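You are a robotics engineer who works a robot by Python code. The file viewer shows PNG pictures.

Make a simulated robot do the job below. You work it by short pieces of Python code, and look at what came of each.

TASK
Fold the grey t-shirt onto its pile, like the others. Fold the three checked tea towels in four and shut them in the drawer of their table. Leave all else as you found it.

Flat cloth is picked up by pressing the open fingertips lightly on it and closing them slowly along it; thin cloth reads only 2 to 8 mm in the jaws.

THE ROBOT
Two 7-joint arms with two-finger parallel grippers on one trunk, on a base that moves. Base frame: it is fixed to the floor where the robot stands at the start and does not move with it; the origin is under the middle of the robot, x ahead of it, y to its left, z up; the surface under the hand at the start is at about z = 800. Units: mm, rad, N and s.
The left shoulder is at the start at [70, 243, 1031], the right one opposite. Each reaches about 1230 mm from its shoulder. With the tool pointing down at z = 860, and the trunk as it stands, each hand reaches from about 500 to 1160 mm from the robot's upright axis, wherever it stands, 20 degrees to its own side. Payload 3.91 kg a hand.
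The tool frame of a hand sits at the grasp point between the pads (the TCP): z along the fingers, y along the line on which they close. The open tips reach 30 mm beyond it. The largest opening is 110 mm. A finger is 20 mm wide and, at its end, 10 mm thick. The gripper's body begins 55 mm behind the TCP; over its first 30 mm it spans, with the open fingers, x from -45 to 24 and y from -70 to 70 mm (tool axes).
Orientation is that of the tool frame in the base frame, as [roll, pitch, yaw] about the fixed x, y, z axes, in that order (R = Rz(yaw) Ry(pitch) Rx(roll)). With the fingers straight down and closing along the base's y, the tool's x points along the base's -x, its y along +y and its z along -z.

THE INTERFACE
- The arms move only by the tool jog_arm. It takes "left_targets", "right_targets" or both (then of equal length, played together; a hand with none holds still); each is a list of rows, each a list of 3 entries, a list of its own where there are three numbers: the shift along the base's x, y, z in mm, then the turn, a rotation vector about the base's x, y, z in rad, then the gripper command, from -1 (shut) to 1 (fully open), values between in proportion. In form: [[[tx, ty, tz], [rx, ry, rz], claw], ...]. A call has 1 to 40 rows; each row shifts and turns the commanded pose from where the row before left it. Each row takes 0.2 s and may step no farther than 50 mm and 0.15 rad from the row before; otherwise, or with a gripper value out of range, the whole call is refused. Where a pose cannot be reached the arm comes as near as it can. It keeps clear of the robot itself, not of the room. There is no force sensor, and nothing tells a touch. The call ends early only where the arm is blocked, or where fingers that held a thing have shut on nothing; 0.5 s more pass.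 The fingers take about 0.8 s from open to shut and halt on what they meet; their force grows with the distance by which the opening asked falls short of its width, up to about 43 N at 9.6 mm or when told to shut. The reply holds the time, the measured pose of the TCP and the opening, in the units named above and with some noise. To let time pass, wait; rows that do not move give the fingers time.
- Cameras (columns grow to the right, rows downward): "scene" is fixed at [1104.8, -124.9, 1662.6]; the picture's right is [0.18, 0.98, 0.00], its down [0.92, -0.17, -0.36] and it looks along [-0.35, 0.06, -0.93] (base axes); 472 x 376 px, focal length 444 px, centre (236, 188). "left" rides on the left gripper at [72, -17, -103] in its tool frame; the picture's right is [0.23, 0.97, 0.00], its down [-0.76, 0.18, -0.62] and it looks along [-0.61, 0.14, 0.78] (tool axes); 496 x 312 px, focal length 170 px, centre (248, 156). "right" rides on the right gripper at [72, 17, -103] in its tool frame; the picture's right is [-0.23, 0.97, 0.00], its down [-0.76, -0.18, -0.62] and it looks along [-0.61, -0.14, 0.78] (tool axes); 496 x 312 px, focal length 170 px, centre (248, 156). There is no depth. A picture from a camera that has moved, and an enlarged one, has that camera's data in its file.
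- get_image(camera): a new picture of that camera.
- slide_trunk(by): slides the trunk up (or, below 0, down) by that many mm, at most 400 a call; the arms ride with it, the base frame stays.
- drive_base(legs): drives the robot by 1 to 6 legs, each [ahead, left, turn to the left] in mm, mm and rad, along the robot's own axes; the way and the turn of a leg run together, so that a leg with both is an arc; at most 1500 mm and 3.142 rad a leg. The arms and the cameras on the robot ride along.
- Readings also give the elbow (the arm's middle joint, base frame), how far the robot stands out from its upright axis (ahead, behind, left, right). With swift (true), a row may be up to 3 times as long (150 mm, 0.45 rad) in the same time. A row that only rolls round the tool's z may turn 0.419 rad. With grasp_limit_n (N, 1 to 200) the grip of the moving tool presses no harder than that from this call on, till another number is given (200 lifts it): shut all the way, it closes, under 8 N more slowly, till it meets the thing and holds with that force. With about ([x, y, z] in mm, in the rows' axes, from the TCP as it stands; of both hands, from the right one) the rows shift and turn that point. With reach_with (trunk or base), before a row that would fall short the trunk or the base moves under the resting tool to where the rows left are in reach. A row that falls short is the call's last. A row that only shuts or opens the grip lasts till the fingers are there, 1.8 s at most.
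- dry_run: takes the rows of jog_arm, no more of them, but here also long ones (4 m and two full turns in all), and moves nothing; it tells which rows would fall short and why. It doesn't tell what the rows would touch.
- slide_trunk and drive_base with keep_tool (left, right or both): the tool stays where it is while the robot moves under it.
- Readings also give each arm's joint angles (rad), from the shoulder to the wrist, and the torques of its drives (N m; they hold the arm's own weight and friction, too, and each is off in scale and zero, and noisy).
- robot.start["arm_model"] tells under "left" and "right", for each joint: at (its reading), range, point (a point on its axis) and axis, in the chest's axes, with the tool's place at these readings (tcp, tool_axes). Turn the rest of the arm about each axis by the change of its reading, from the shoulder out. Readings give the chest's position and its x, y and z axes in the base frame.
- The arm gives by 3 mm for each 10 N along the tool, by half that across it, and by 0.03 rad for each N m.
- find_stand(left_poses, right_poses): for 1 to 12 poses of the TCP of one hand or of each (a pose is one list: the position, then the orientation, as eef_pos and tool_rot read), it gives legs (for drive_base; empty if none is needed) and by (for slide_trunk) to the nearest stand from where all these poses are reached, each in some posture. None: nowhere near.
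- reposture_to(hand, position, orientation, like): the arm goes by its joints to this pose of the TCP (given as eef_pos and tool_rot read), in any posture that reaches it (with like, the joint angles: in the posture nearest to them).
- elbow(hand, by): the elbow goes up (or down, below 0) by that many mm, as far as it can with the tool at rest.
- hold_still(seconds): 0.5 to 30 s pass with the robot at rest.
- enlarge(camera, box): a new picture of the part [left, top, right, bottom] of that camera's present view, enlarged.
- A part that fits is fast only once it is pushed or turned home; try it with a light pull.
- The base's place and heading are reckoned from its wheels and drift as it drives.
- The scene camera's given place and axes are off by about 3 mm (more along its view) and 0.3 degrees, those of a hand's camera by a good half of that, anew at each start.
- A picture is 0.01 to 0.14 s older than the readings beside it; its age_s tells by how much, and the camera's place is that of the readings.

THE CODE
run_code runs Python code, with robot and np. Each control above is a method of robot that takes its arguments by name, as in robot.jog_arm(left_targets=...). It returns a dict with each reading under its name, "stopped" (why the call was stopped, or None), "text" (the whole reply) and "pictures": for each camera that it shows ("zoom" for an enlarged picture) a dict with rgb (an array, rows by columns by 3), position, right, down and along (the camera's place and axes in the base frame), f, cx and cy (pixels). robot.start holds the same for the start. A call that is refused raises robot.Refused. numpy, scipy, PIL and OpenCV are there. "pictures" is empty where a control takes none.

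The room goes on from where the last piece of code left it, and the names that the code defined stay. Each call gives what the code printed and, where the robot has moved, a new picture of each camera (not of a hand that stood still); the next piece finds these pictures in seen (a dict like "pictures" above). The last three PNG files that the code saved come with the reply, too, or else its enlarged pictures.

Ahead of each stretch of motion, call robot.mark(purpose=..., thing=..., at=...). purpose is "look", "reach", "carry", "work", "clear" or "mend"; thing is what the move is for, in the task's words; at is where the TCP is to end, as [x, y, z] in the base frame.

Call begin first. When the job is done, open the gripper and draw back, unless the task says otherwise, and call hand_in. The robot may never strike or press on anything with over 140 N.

Request:
begin()

```text
The code runs in /workdir/runs/start0.
clock: 0.0
left_eef_pos: [756.0, 276.8, 982.5]
left_tool_rot: [3.14, -0.002, 3.142]
left_width: 110.1
left_joint angles: [1.778, 0.92, -1.557, 1.833, 1.733, -1.705, 0.927]
left_joint torques: [40.61, -4.27, 14.25, -3.51, 0.1, -0.01, 0.25]
left_elbow: [420.0, 650.0, 1105.0]
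right_eef_pos: [771.0, -379.7, 978.8]
right_tool_rot: [-3.142, -0.002, 3.142]
right_width: 110.1
right_joint angles: [1.792, 1.028, -1.588, 1.765, -1.429, 1.712, -2.396]
right_joint torques: [36.36, -7.97, 18.05, -6.11, -0.23, -0.26, 0.2]
right_elbow: [373.0, -687.0, 1099.0]
trunk travel left (down, up): [-476.0, 464.0]
robot x, y, heading: [1.9, 0.0, -0.001]
stands out: [830.0, 270.0, 730.0, 770.0]
chest position: [9.7, -0.5, 1029.9]
chest axes: [[1.0, 0.0, -0.0094], [0.0, 1.0, 0.0005], [0.0094, -0.0005, 1.0]]
at 0 s; pictures: scene, right, left
```

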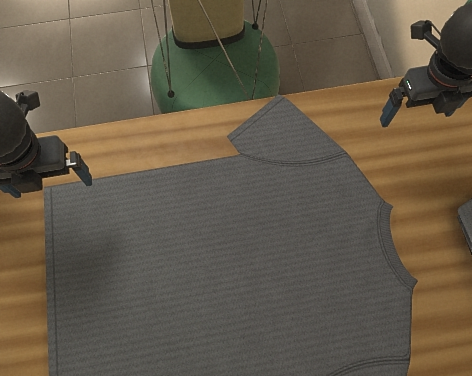

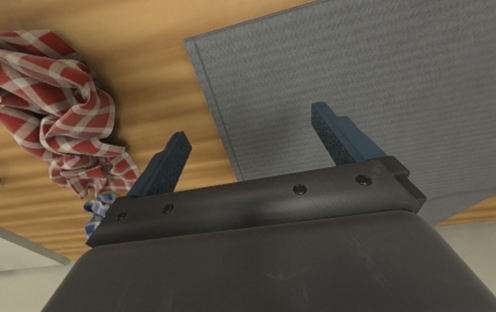

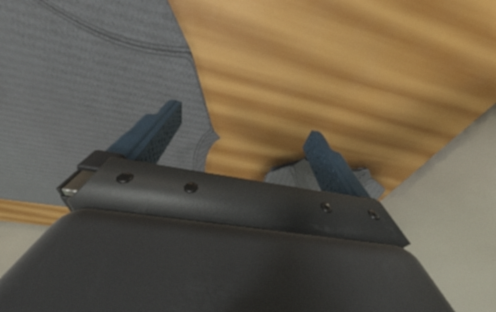

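```python
import numpy as np, cv2
from PIL import Image
S=robot.start
print(S.keys())
print(S['text'])
for k,v in S['pictures'].items():
    print(k,{a:(b if a!='rgb' else b.shape) for a,b in v.items()})
print(S['arm_model'])
def save(name,img,s=1):
    im=Image.fromarray(np.ascontiguousarray(img).astype(np.uint8))
    if s!=1: im=im.resize((int(im.width*s),int(im.height*s)),Image.LANCZOS)
    im.save(name)
save('a.png',S['pictures']['scene']['rgb'],2.5)
save('b.png',S['pictures']['left']['rgb'][::-1,::-1],2.5)
save('c.png',S['pictures']['right']['rgb'][::-1,::-1],2.5)
```

```text
dict_keys(['stopped', 'text', 'clock', 'left_eef_pos', 'left_tool_rot', 'left_width', 'left_joint angles', 'left_joint torques', 'left_elbow', 'right_eef_pos', 'right_tool_rot', 'right_width', 'right_joint angles', 'right_joint torques', 'right_elbow', 'trunk travel left (down, up)', 'robot x, y, heading', 'stands out', 'chest position', 'chest axes', 'pictures', 'arm_model'])
clock: 0.0
left_eef_pos: [756.0, 276.8, 982.5]
left_tool_rot: [3.14, -0.002, 3.142]
left_width: 110.1
left_joint angles: [1.778, 0.92, -1.557, 1.833, 1.733, -1.705, 0.927]
left_joint torques: [40.61, -4.27, 14.25, -3.51, 0.1, -0.01, 0.25]
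left_elbow: [420.0, 650.0, 1105.0]
right_eef_pos: [771.0, -379.7, 978.8]
right_tool_rot: [-3.142, -0.002, 3.142]
right_width: 110.1
right_joint angles: [1.792, 1.028, -1.588, 1.765, -1.429, 1.712, -2.396]
right_joint torques: [36.36, -7.97, 18.05, -6.11, -0.23, -0.26, 0.2]
right_elbow: [373.0, -687.0, 1099.0]
trunk travel left (down, up): [-476.0, 464.0]
robot x, y, heading: [1.9, 0.0, -0.001]
stands out: [830.0, 270.0, 730.0, 770.0]
chest position: [9.7, -0.5, 1029.9]
chest axes: [[1.0, 0.0, -0.0094], [0.0, 1.0, 0.0005], [0.0094, -0.0005, 1.0]]
scene {'position': array([1104.8, -124.9, 1662.6]), 'right': array([0.1786, 0.9839, 0.    ]), 'down': array([ 0.9182, -0.1667, -0.3593]), 'along': array([-0.3535,  0.0642, -0.9332]), 'f': 443.8, 'cx': 236.0, 'cy': 188.0, 'age_s': 0.037, 'rgb': (376, 472, 3)}
right {'position': array([ 698. , -362.6, 1081.7]), 'right': array([ 0.2281,  0.9736, -0.0011]), 'down': array([ 0.762 , -0.1777,  0.6229]), 'along': array([ 0.6062, -0.1428, -0.7824]), 'f': 170.1, 'cx': 248.0, 'cy': 156.0, 'age_s': 0.044, 'rgb': (312, 496, 3)}
left {'position': array([ 684.6,  258.6, 1086.1]), 'right': array([-2.266e-01,  9.740e-01,  6.000e-04]), 'down': array([0.7619, 0.1768, 0.6231]), 'along': array([ 0.6068,  0.1416, -0.7821]), 'f': 170.1, 'cx': 248.0, 'cy': 156.0, 'age_s': 0.053, 'rgb': (312, 496, 3)}
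{'left': {'at': [1.77832, 0.91892, -1.55736, 1.83329, 1.73311, -1.70554, 0.92607], 'range': [[-1.15192, 2.96706], [-0.40143, 2.56563], [-2.56563, 2.56563], [0.03491, 2.51327], [-2.86234, 2.86234], [-2.00713, 2.00713], [-3.00197, 3.00197]], 'point': [[60.3, 156.4, 1.2], [60.3, 243.0, 1.2], [156.4, 372.0, 22.3], [409.4, 650.5, 78.4], [532.8, 546.6, 107.9], [734.2, 277.8, 157.0], [735.1, 277.8, 102.0]], 'axis': [[0.0, -1.0, 0.0005], [-0.2152, 0.0005, 0.9766], [-0.5924, -0.795, -0.1302], [0.2256, -0.0087, -0.9742], [-0.5931, 0.792, -0.1444], [-0.7991, -0.601, -0.0139], [-0.0172, -0.0001, 0.9999]], 'slides': [False, False, False, False, False, False, False], 'tcp': [737.5, 277.8, -33.0], 'tool_axes': [[-0.9999, 0.0, -0.0172], [0.0, 1.0, 0.0001], [0.0172, 0.0001, -0.9999]]}, 'right': {'at': [1.79315, 1.0287, -1.58895, 1.7647, -1.4296, 1.71269, -2.39651], 'range': [[-1.15192, 2.96706], [-0.40143, 2.56563], [-2.56563, 2.56563], [0.03491, 2.51327], [-2.86234, 2.86234], [-2.00713, 2.00713], [-3.00197, 3.00197]], 'point': [[60.3, -155.3, 1.4], [60.3, -242.0, 1.4], [141.8, -380.9, 20.7], [363.0, -686.0, 72.4], [503.1, -606.3, 102.4], [749.3, -378.4, 154.2], [750.2, -378.5, 99.2]], 'axis': [[0.0, -1.0, 0.0005], [0.2297, -0.0005, -0.9733], [0.5022, -0.8565, 0.119], [-0.2146, 0.0098, 0.9767], [0.7253, 0.6713, 0.1526], [-0.6778, 0.7351, -0.0122], [0.0166, -0.0013, -0.9999]], 'slides': [False, False, False, False, False, False, False], 'tcp': [752.5, -378.7, -35.8], 'tool_axes': [[-0.9999, 0.0001, -0.0166], [0.0001, 1.0, -0.0013], [0.0166, -0.0013, -0.9999]]}}
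at 0 s; pictures: a.png, b.png, c.png
```

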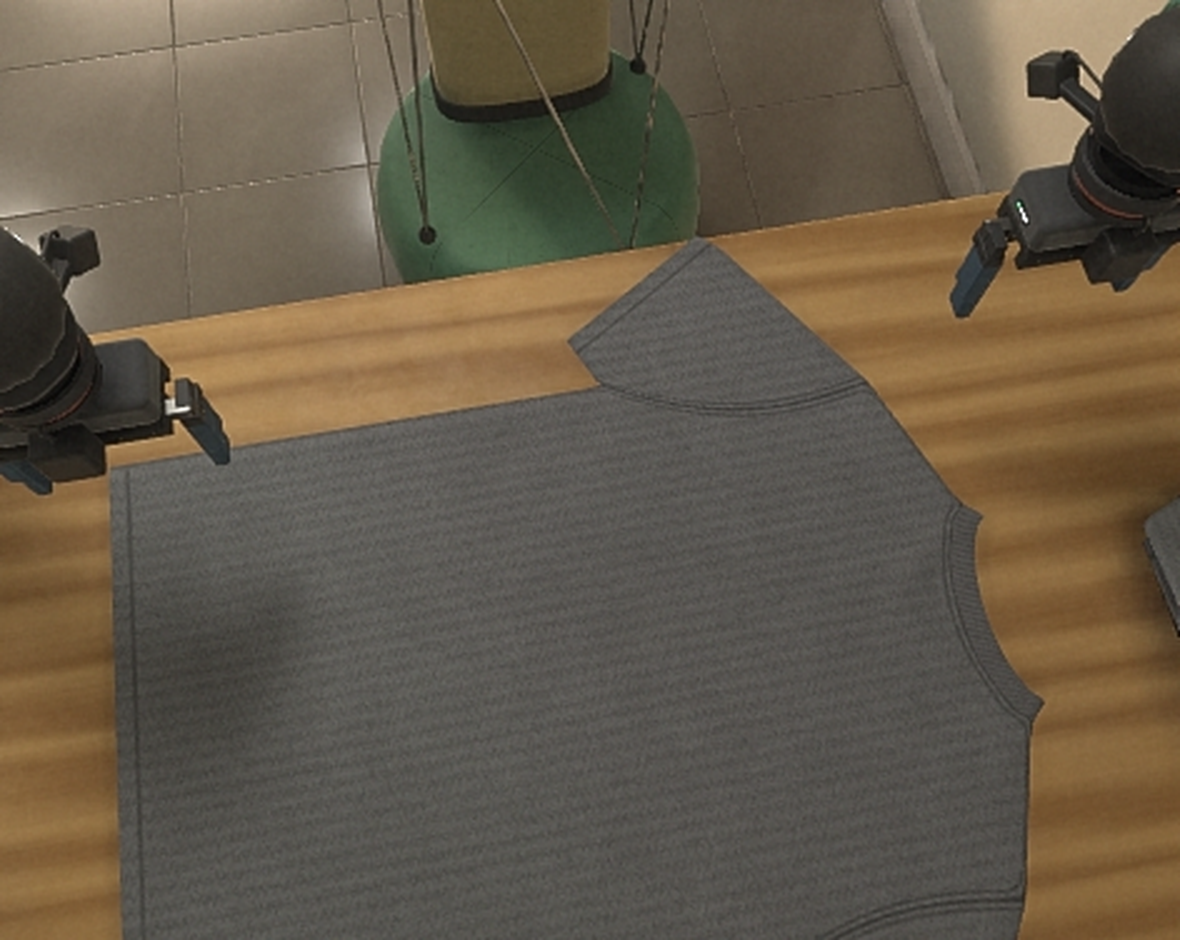

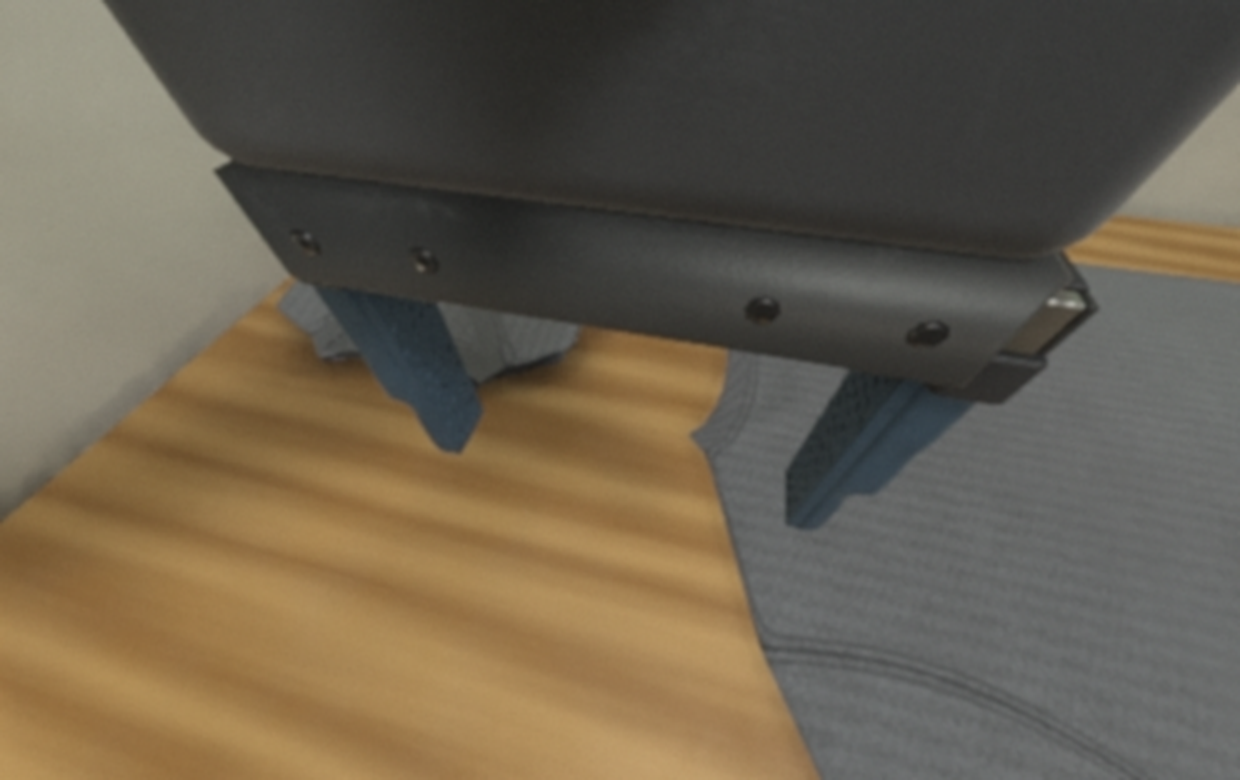

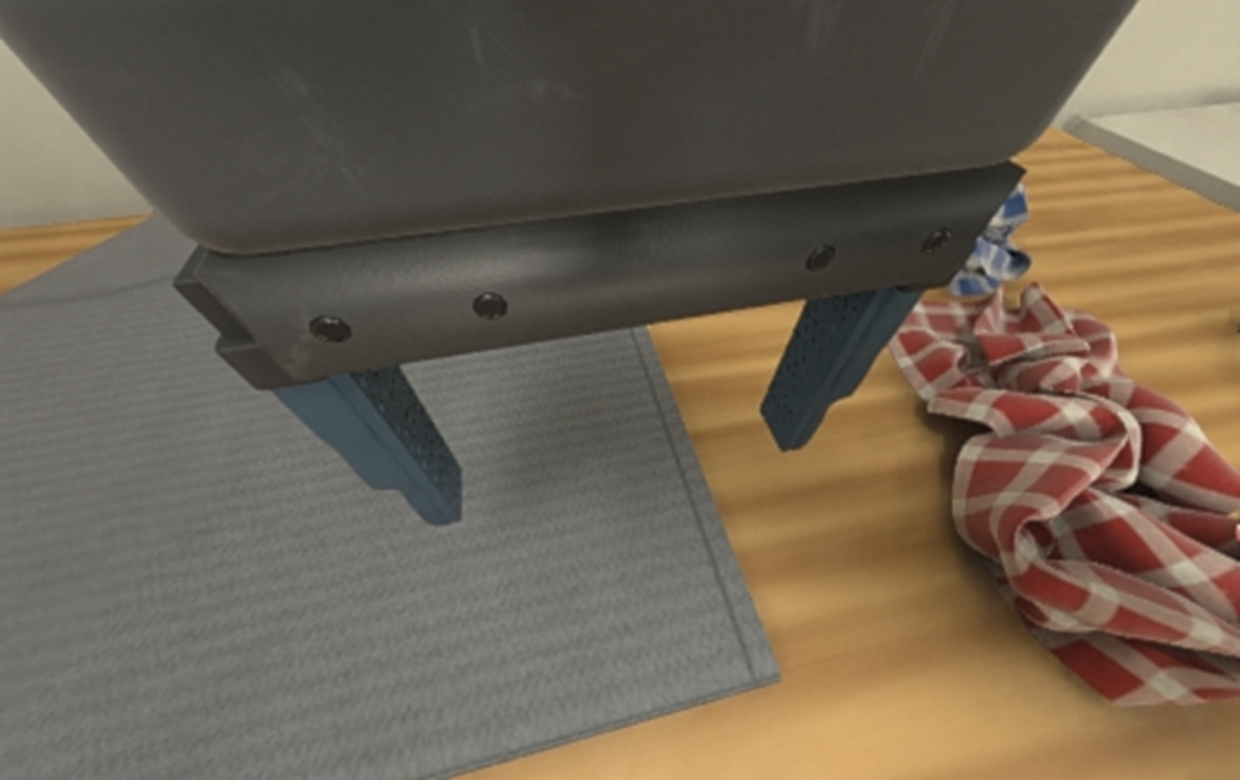

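```python
from scipy.spatial.transform import Rotation as Rot
def ray(p,u,v):
    d=np.array(p['along'])+np.array(p['right'])*(u-p['cx'])/p['f']+np.array(p['down'])*(v-p['cy'])/p['f']
    return np.array(p['position'],float),d/np.linalg.norm(d)
def onz(p,u,v,z=800):
    o,d=ray(p,u,v); return o+d*(z-o[2])/d[2]
def proj(p,X):
    X=np.asarray(X,float)-np.array(p['position'])
    w=X@np.array(p['along'])
    return np.stack([p['cx']+p['f']*(X@np.array(p['right']))/w,p['cy']+p['f']*(X@np.array(p['down']))/w],-1),w
def tri(*obs):
    A=np.zeros((3,3));b=np.zeros(3)
    for p,u,v in obs:
        o,d=ray(p,u,v);M=np.eye(3)-np.outer(d,d);A+=M;b+=M@o
    X=np.linalg.solve(A,b)
    return X,[float(np.linalg.norm(np.cross(X-ray(p,u,v)[0],ray(p,u,v)[1]))) for p,u,v in obs]
def ortho(p,x0,x1,y0,y1,z=800,s=1.0,grid=100,off=0.5):
    # picture: up = +x, left = +y
    xs=x1-(np.arange(int((x1-x0)*s))+.5)/s; ys=y1-(np.arange(int((y1-y0)*s))+.5)/s
    X=np.stack(np.broadcast_arrays(xs[:,None],ys[None,:],z),-1).astype(float)
    uv,w=proj(p,X); uv[w<=1]=-1e4
    im=cv2.remap(np.ascontiguousarray(p['rgb']),(uv[...,0]-off).astype(np.float32),(uv[...,1]-off).astype(np.float32),cv2.INTER_CUBIC)
    if grid: im=addgrid(im,x0,x1,y0,y1,s,grid)
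    return im
def addgrid(im,x0,x1,y0,y1,s,grid):
    im=im.copy();ov=im.copy()
    for x in range(int(np.ceil(x0/grid)*grid),int(x1)+1,grid):
        r=int((x1-x)*s);cv2.line(ov,(0,r),(im.shape[1],r),(0,255,255),1)
    for y in range(int(np.ceil(y0/grid)*grid),int(y1)+1,grid):
        c=int((y1-y)*s);cv2.line(ov,(c,0),(c,im.shape[0]),(0,255,255),1)
    im=cv2.addWeighted(im,.7,ov,.3,0)
    for x in range(int(np.ceil(x0/grid)*grid),int(x1)+1,grid):
        r=int((x1-x)*s);cv2.putText(im,str(x),(2,r-2),0,.4,(255,255,0),1)
    for y in range(int(np.ceil(y0/grid)*grid),int(y1)+1,grid):
        c=int((y1-y)*s);cv2.putText(im,str(y),(c+2,12),0,.4,(255,255,0),1)
    return im
P0=S['pictures']
for n,k in zip('abc',['scene','left','right']):
    save(n+'.png',ortho(P0[k],350,1500,-1200,900,s=.7))
```

```text
at 0 s; pictures: a.png, b.png, c.png
```

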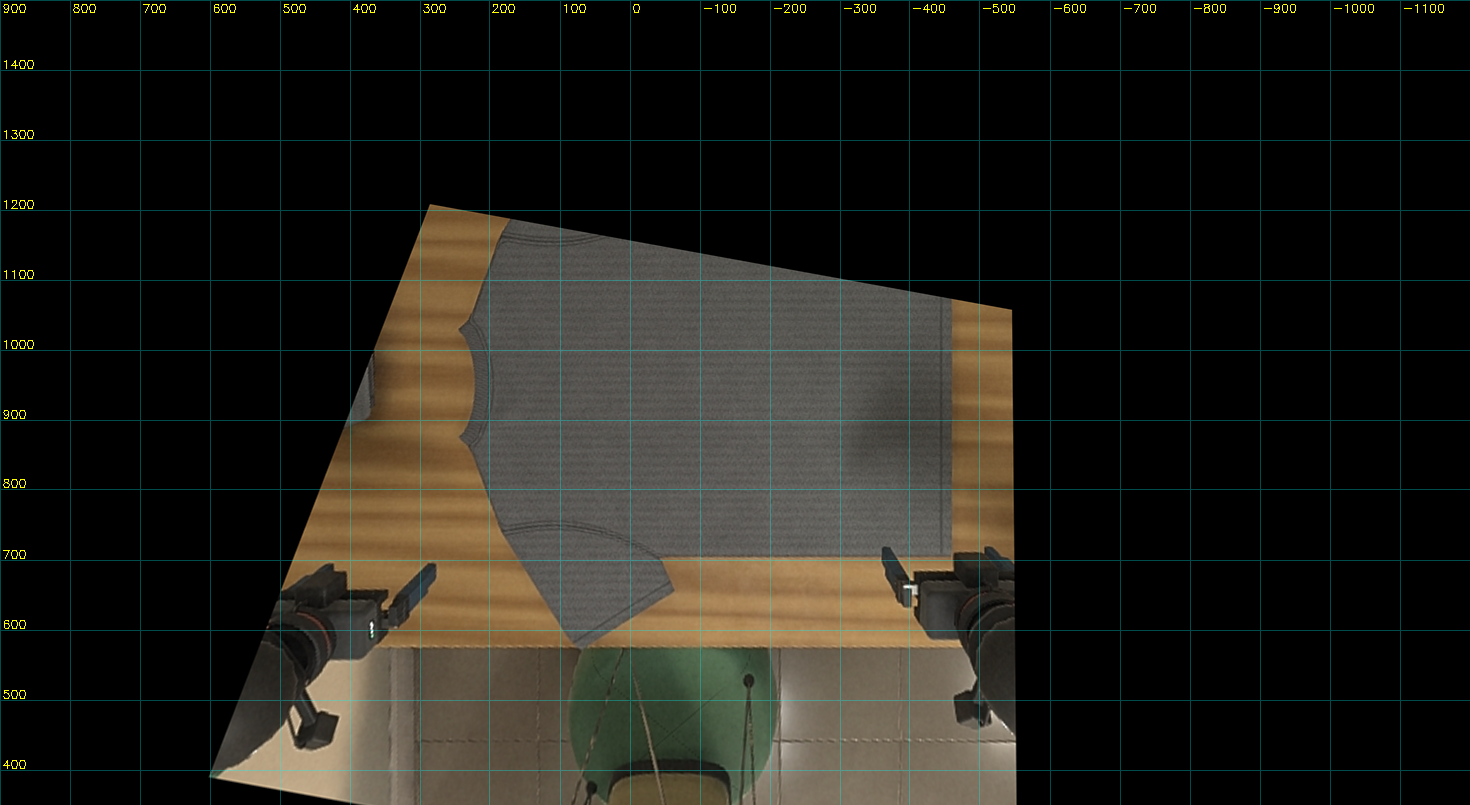

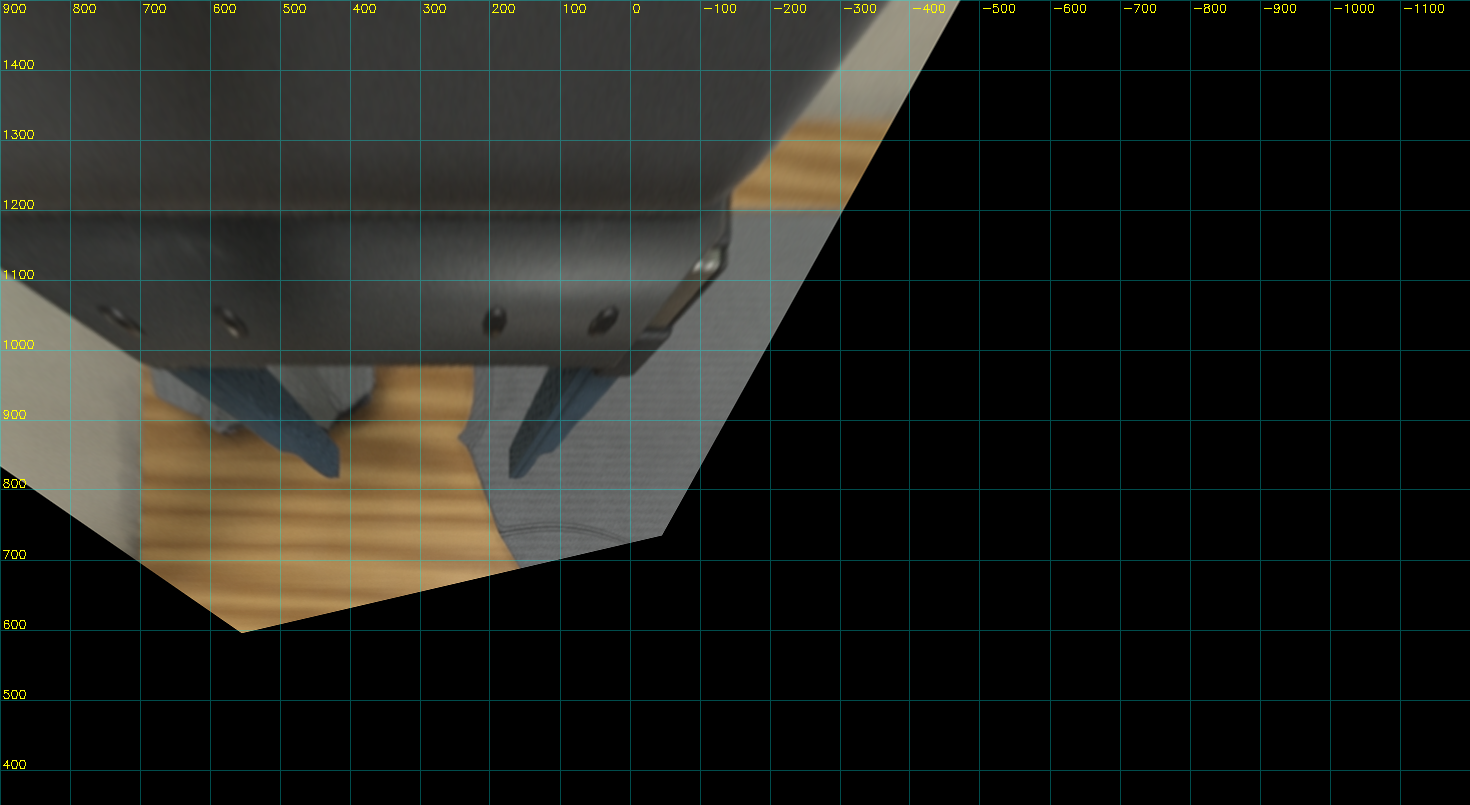

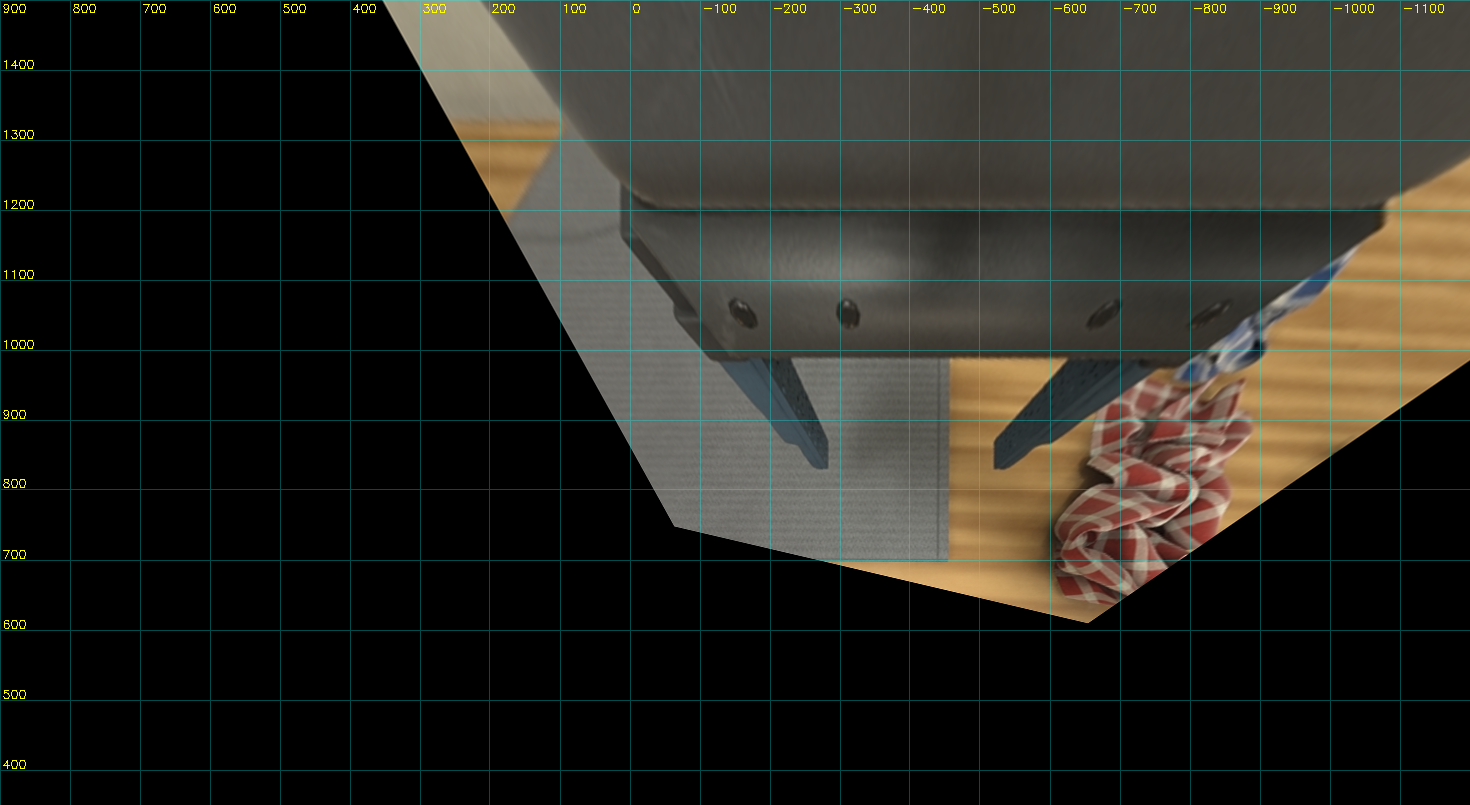

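```python
p=P0['scene']
for u,v in [(880,0),(950,195),(915,20),(985,190)]:
    print([onz(p,u/2.5,v/2.5,z).round() for z in (0,80)])
r=robot.enlarge(camera='scene',box=[330,0,472,110]); save('a.png',r['pictures']['zoom']['rgb'],1.5); print({a:(b if a!='rgb' else b.shape) for a,b in r['pictures']['zoom'].items()})
r=robot.enlarge(camera='left',box=[250,120,420,230]); save('b.png',r['pictures']['zoom']['rgb'][::-1,::-1],2)
r=robot.enlarge(camera='right',box=[0,120,170,290]); save('c.png',r['pictures']['zoom']['rgb'][::-1,::-1],2)
print(r['text'])
```

```text
[array([-376.,  710.,    0.]), array([-305.,  669.,   80.])]
[array([ 74., 712.,   0.]), array([124., 671.,  80.])]
[array([-317.,  762.,    0.]), array([-249.,  719.,   80.])]
[array([ 75., 776.,   0.]), array([125., 733.,  80.])]
{'position': array([1104.8, -124.9, 1662.6]), 'right': array([0.1786, 0.9839, 0.    ]), 'down': array([ 0.9182, -0.1667, -0.3593]), 'along': array([-0.3535,  0.0642, -0.9332]), 'f': 1475.0, 'cx': -312.5, 'cy': 624.9, 'age_s': 0.037, 'rgb': (376, 472, 3)}
1.84 times; it has an f, cx and cy of its own
at 0 s; pictures: a.png, b.png, c.png
```

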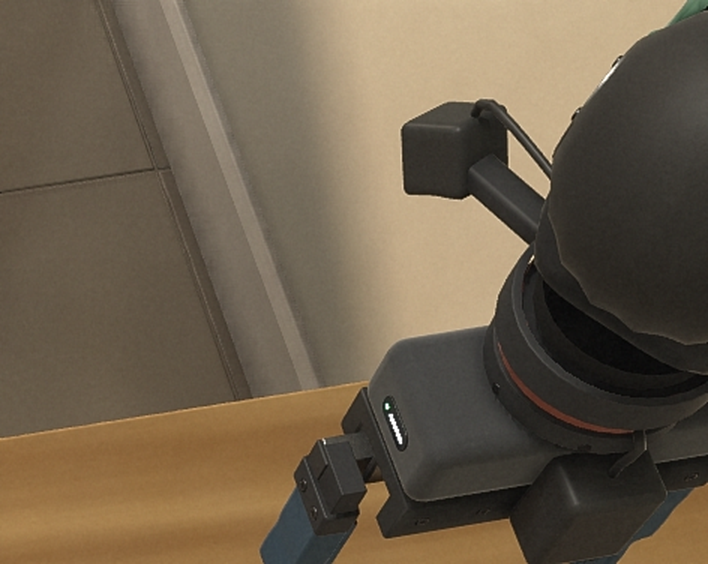

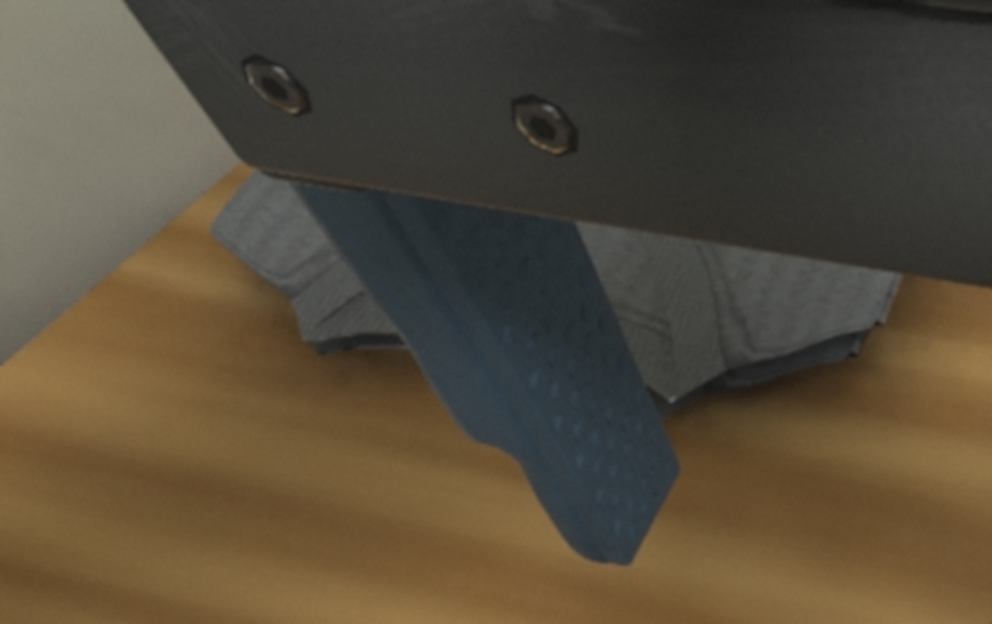

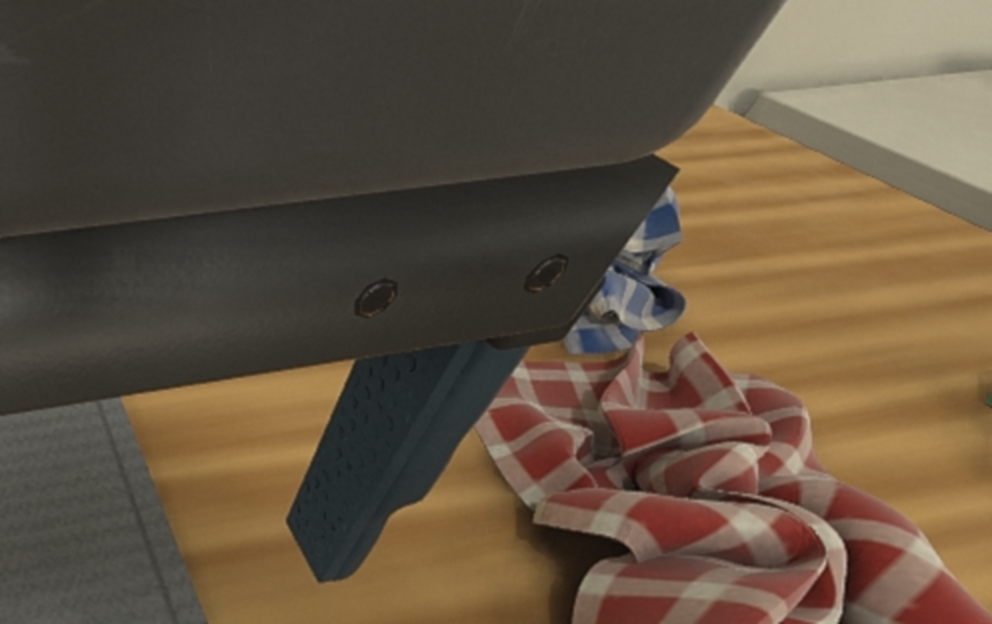

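```python
D0=np.diag([-1.,1,-1])
def Rx(a): return Rot.from_rotvec([a,0,0]).as_matrix()
def Ry(a): return Rot.from_rotvec([0,a,0]).as_matrix()
def Rz(a): return Rot.from_rotvec([0,0,a]).as_matrix()
rad=np.radians
def DN(yaw=0,pitch=0,roll=0):
    # deg; pitch>0 : fingers point forward (of the yawed hand); roll>0: fingers point to its left
    return Rz(rad(yaw))@Ry(-rad(pitch))@Rx(rad(roll))@D0
ST={'last':S}
CMD={}
def sync(r,hands=('left','right')):
    for h in hands:
        g=CMD[h][2] if h in CMD else 1.0
        CMD[h]=[np.array(r[h+'_eef_pos'],float),Rot.from_euler('xyz',r[h+'_tool_rot']).as_matrix(),g]
sync(S)
def G(w): return float(np.clip(w/55.-1,-1,1))
def status(r=None):
    r=r or ST['last']
    for h in ('left','right'):
        R=Rot.from_euler('xyz',r[h+'_tool_rot']).as_matrix()
        e=np.array(r[h+'_eef_pos'])-CMD[h][0]
        print(h,r[h+'_eef_pos'],'err',e.round(1),'rerr %.3f'%np.linalg.norm(Rot.from_matrix(R@CMD[h][1].T).as_rotvec()),'w',r[h+'_width'],'elb',r[h+'_elbow'],'q',np.round(r[h+'_joint angles'],2))
    print('base',r['robot x, y, heading'],'out',r['stands out'],'chest',r['chest position'],'t',r['clock'],'stopped:',r['stopped'])
def slerp(A,B,t): return Rot.from_rotvec(Rot.from_matrix(B@A.T).as_rotvec()*t).as_matrix()@A
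def ang(A,B): return np.linalg.norm(Rot.from_matrix(B@A.T).as_rotvec())
def plan(wps,v=45,w=0.13,start=None):
    """wps: list of dict(left=(pos,R,width),right=...,v=,n=); None keeps. returns pose lists"""
    cur={h:[np.array(x[0]),x[1],x[2]] for h,x in (start or CMD).items()}
    hands=[h for h in ('left','right') if any(h in wp for wp in wps)]
    out={h:[] for h in hands}
    for wp in wps:
        tg={};n=wp.get('n',1)
        for h in hands:
            p,R,g=(list(wp.get(h,()))+[None]*3)[:3]
            tg[h]=[cur[h][0] if p is None else np.array(p,float),cur[h][1] if R is None else R,cur[h][2] if g is None else G(g)]
            n=max(n,int(np.ceil(np.linalg.norm(tg[h][0]-cur[h][0])/wp.get('v',v)-1e-6)),int(np.ceil(ang(cur[h][1],tg[h][1])/wp.get('w',w)-1e-6)))
        for h in hands:
            for i in range(1,n+1):
                t=i/n
                out[h].append([cur[h][0]+(tg[h][0]-cur[h][0])*t,slerp(cur[h][1],tg[h][1],t),cur[h][2]+(tg[h][2]-cur[h][2])*t])
            cur[h]=tg[h]
    return out
def torows(poses,h,start=None):
    p,R,g=(start or CMD)[h];rows=[]
    for q,Q,g in poses:
        rows.append([[float(x) for x in q-p],[float(x) for x in Rot.from_matrix(Q@R.T).as_rotvec()],float(np.clip(g,-1,1))]);p,R=q,Q
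    return rows
def play(out,quiet=False,**kw):
    n=len(next(iter(out.values())));r=None
    k=int(np.ceil(n/40));sz=int(np.ceil(n/k))
    for i in range(0,n,sz):
        a={h+'_targets':torows(out[h][i:i+sz],h) for h in out}
        r=robot.jog_arm(**a,**kw);ST['last']=r
        for h in out: CMD[h]=[x.copy() if hasattr(x,'copy') else x for x in out[h][i:i+sz][-1]]
        if r['stopped']:
            print('STOPPED',r['stopped']);print(r['text']);status(r);sync(r,list(out));ST['stop']=True
            return r
    ST['stop']=False
    if not quiet: status(r)
    return r
def go(wps,v=45,w=0.13,quiet=False,**kw): return play(plan(wps,v,w),quiet=quiet,**kw)
def dry(wps,v=4000,w=3):
    out=plan(wps,v,w) if isinstance(wps,list) else wps
    r=robot.dry_run(**{h+'_targets':torows(out[h],h) for h in out});print(r['text']);return r
def drive(legs,**kw):
    r=robot.drive_base(legs=legs,**kw);ST['last']=r;sync(r);status(r);return r
def trunk(by,**kw):
    r=robot.slide_trunk(by=by,**kw);ST['last']=r;sync(r);status(r);return r
def mark(p,t,at): robot.mark(purpose=p,thing=t,at=[float(x) for x in at])
def pic(c): return robot.get_image(camera=c)['pictures'][c]
def zoom(c,box): return robot.enlarge(camera=c,box=[int(b) for b in box])['pictures']['zoom']
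mark('look','pile of grey t-shirts',[756,167,982])
r=drive([[0,-120,0]])
print(r['text'])
wp=[dict(left=([800,230,1200],DN(0,12,22),None),right=([780,-560,1200],DN(0,5,-28),None))]
dry(wp)
```

```text
left [756.4, 156.2, 982.4] err [0. 0. 0.] rerr 0.000 w 110.1 elb [420.0, 530.0, 1105.0] q [ 1.78  0.92 -1.56  1.83  1.73 -1.71  0.93]
right [771.6, -500.5, 978.5] err [0. 0. 0.] rerr 0.000 w 110.1 elb [374.0, -806.0, 1098.0] q [ 1.79  1.03 -1.59  1.76 -1.43  1.71 -2.4 ]
base [3.3, -120.0, 0.003] out [830.0, 270.0, 730.0, 770.0] chest [10.0, -120.9, 1029.9] t 1.7 stopped: None
clock: 1.7
left_eef_pos: [756.4, 156.2, 982.4]
left_tool_rot: [3.138, -0.002, 3.142]
left_width: 110.1
left_joint angles: [1.778, 0.918, -1.559, 1.833, 1.733, -1.707, 0.927]
left_joint torques: [40.6, -3.33, 14.02, -3.69, 0.02, -0.1, 0.25]
left_elbow: [420.0, 530.0, 1105.0]
right_eef_pos: [771.6, -500.5, 978.5]
right_tool_rot: [3.14, -0.004, 3.142]
right_width: 110.1
right_joint angles: [1.792, 1.03, -1.588, 1.763, -1.428, 1.714, -2.398]
right_joint torques: [35.99, -9.0, 18.35, -5.11, -0.22, -0.2, 0.22]
right_elbow: [374.0, -806.0, 1098.0]
trunk travel left (down, up): [-476.0, 464.0]
robot x, y, heading: [3.3, -120.0, 0.003]
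stands out: [830.0, 270.0, 730.0, 770.0]
chest position: [10.0, -120.9, 1029.9]
chest axes: [[1.0, 0.0003, -0.0094], [-0.0003, 1.0, 0.0015], [0.0094, -0.0015, 1.0]]
every row is in reach
at 2 s; pictures: scene, right, left
```

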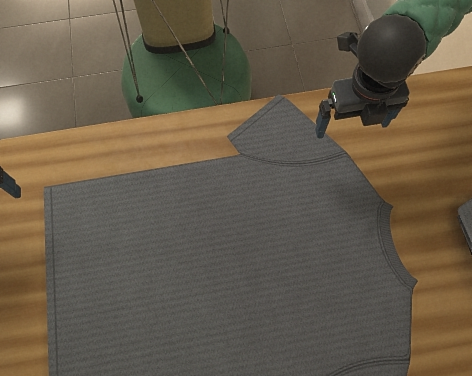

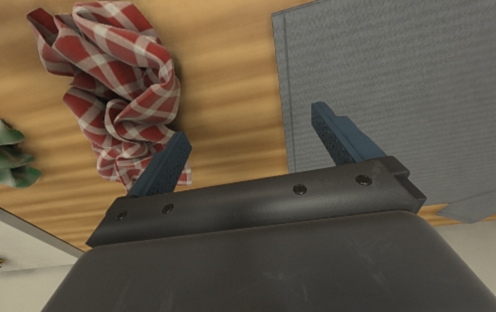

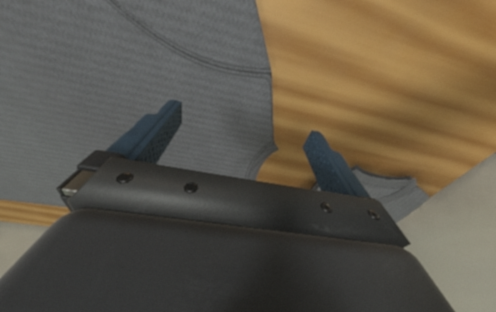

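```python
CAM={}
for h in ('left','right'):
    p=P0[h];R=Rot.from_euler('xyz',S[h+'_tool_rot']).as_matrix()
    CAM[h]=dict(position=R.T@(p['position']-np.array(S[h+'_eef_pos'])),right=R.T@p['right'],down=R.T@p['down'],along=R.T@p['along'],f=p['f'],cx=p['cx'],cy=p['cy'])
def camat(h,pos,R):
    c=CAM[h];return dict(position=np.array(pos)+R@c['position'],right=R@c['right'],down=R@c['down'],along=R@c['along'],f=c['f'],cx=c['cx'],cy=c['cy'])
def preview(h,pos,R,polys):
    im=P0[h]['rgb'].copy();c=camat(h,pos,R)
    for poly in polys:
        uv,w=proj(c,np.array(poly,float));cv2.polylines(im,[uv.astype(np.int32)],True,(255,255,0),1)
    return im
pile=[[880,370,820],[880,690,820],[1250,690,820],[1250,370,820]]
tw=[[600,-600,800],[600,-1400,800],[1330,-1400,800],[1330,-600,800]]
ims=[preview('left',[830,300,1180],DN(0,20,22),[pile]),preview('left',[830,300,1180],DN(30,25,0),[pile]),preview('left',[850,330,1150],DN(15,35,10),[pile]),preview('right',[780,-620,1200],DN(0,15,-28),[tw])]
save('a.png',np.vstack([np.hstack(ims[:2]),np.hstack(ims[2:])]),1.3)
```

```text
at 2 s; pictures: a.png
```

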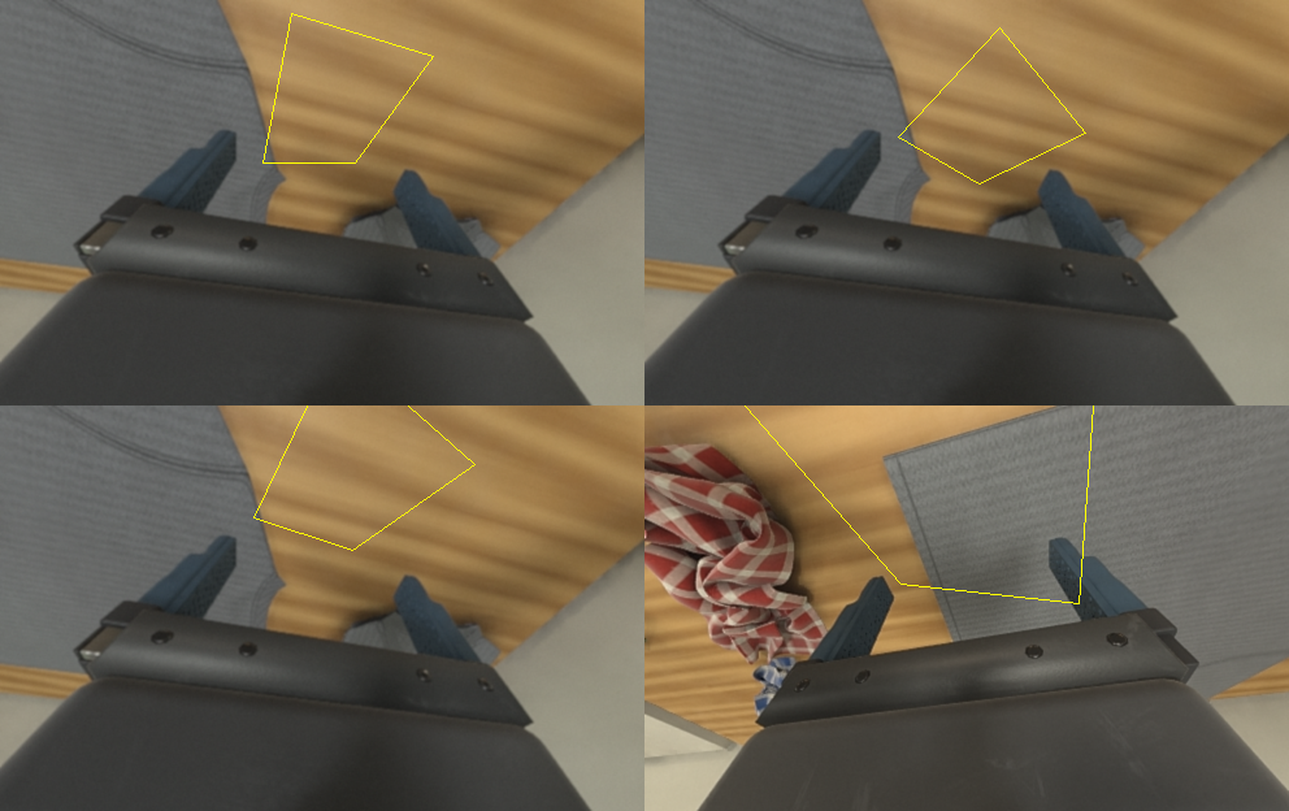

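```python
mark('look','pile of grey t-shirts and tea towels',[830,300,1180])
r=go([dict(left=([830,300,1180],DN(0,17,20),None),right=([760,-590,1200],DN(0,6,-26),None))])
L1=r['pictures'] 
print(L1.keys())
pl=pic('left');pr=pic('right')
uv,_=proj(pl,np.array(pile,float));print(uv)
z=zoom('left',[165,5,385,145]);ZP=z
save('a.png',z['rgb'][::-1,::-1],2.5)
save('b.png',ortho(z,800,1330,300,760,z=820,s=2,grid=50))
save('c.png',ortho(pr,400,1500,-2000,-200,s=.7))
```

```text
left [828.3, 302.3, 1181.2] err [-1.7  2.3  1.2] rerr 0.007 w 110.1 elb [394.0, 528.0, 1189.0] q [ 2.03  0.91 -1.59  1.6   1.39 -1.88  0.64]
right [757.8, -588.3, 1201.9] err [-2.2  1.7  1.9] rerr 0.004 w 110.1 elb [341.0, -786.0, 1232.0] q [ 2.24  0.97 -1.82  1.66 -1.64  2.02 -2.58]
base [3.3, -119.6, 0.005] out [860.0, 270.0, 730.0, 760.0] chest [9.5, -119.2, 1030.2] t 4.1 stopped: None
dict_keys([])
[[228.48313266  24.46694236]
 [334.22847982  53.47170492]
 [277.39864422 134.64030037]
 [207.15597336 134.04513714]]
at 4 s; pictures: scene, right, left, a.png, b.png, c.png
```

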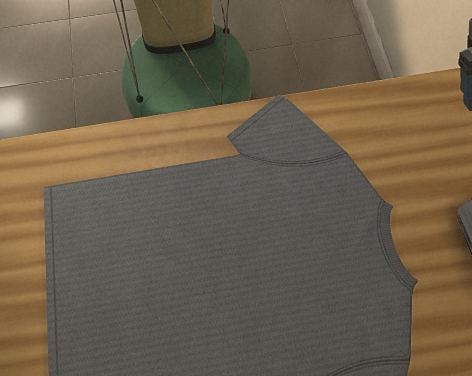

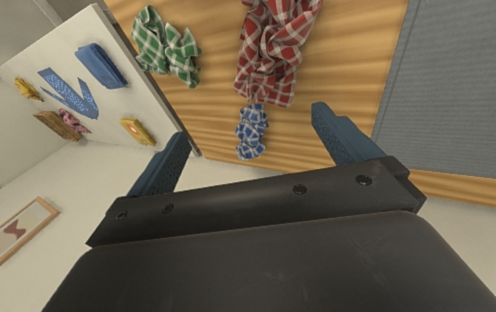

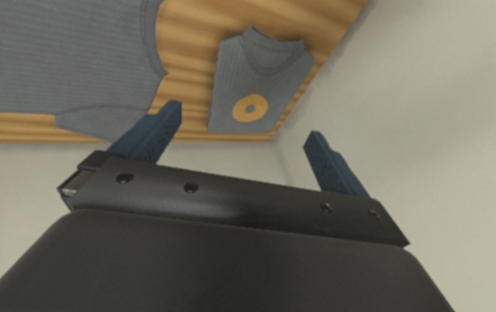

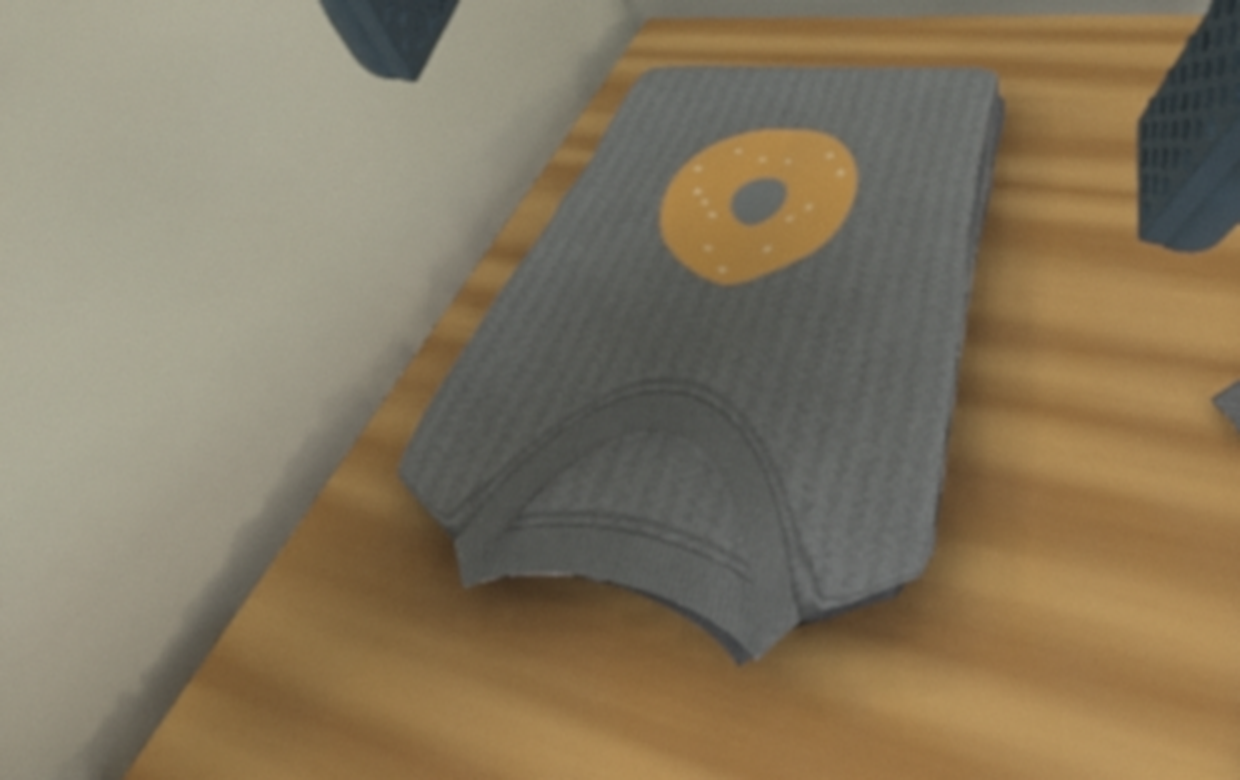

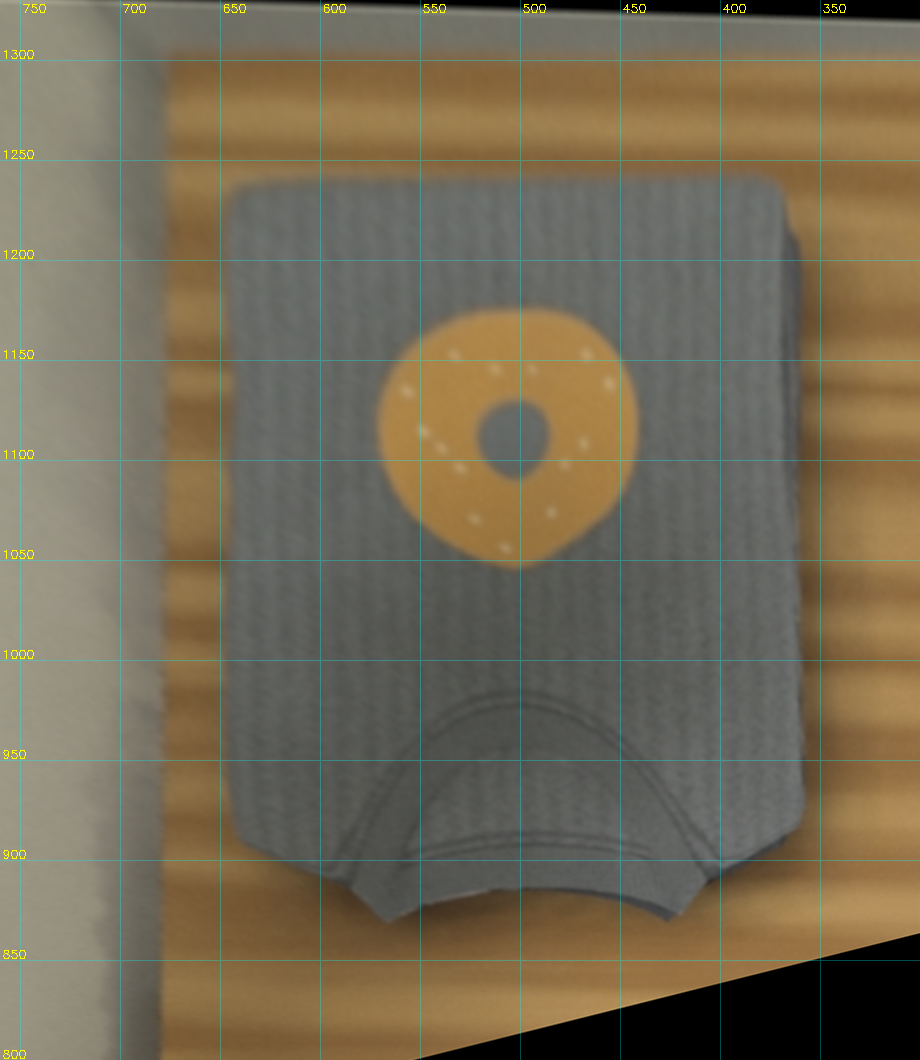

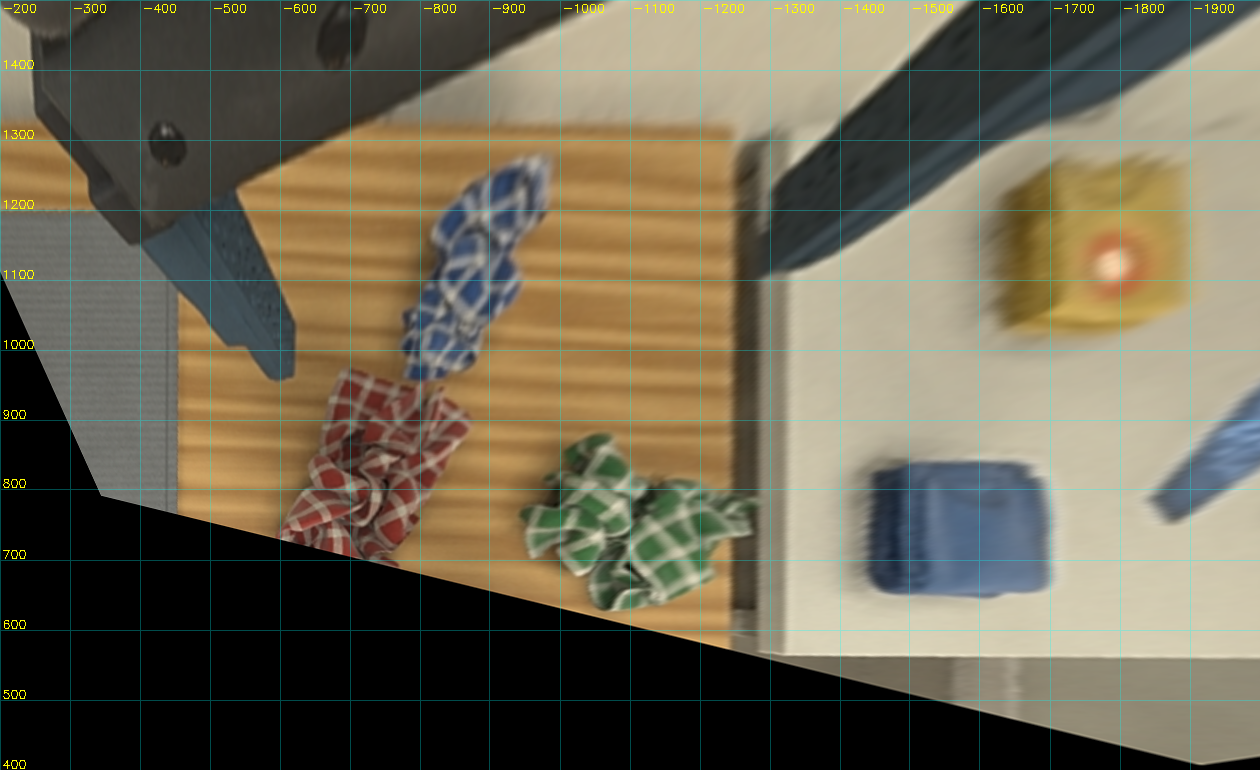

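```python
z1=zoom('left',[195,15,275,65]);save('a.png',z1['rgb'][::-1,::-1],2)
z2=zoom('left',[185,80,265,140]);save('b.png',z2['rgb'][::-1,::-1],2)
z3=zoom('scene',[412,190,472,265]);save('c.png',z3['rgb'],2)
```

```text
at 4 s; pictures: a.png, b.png, c.png
```

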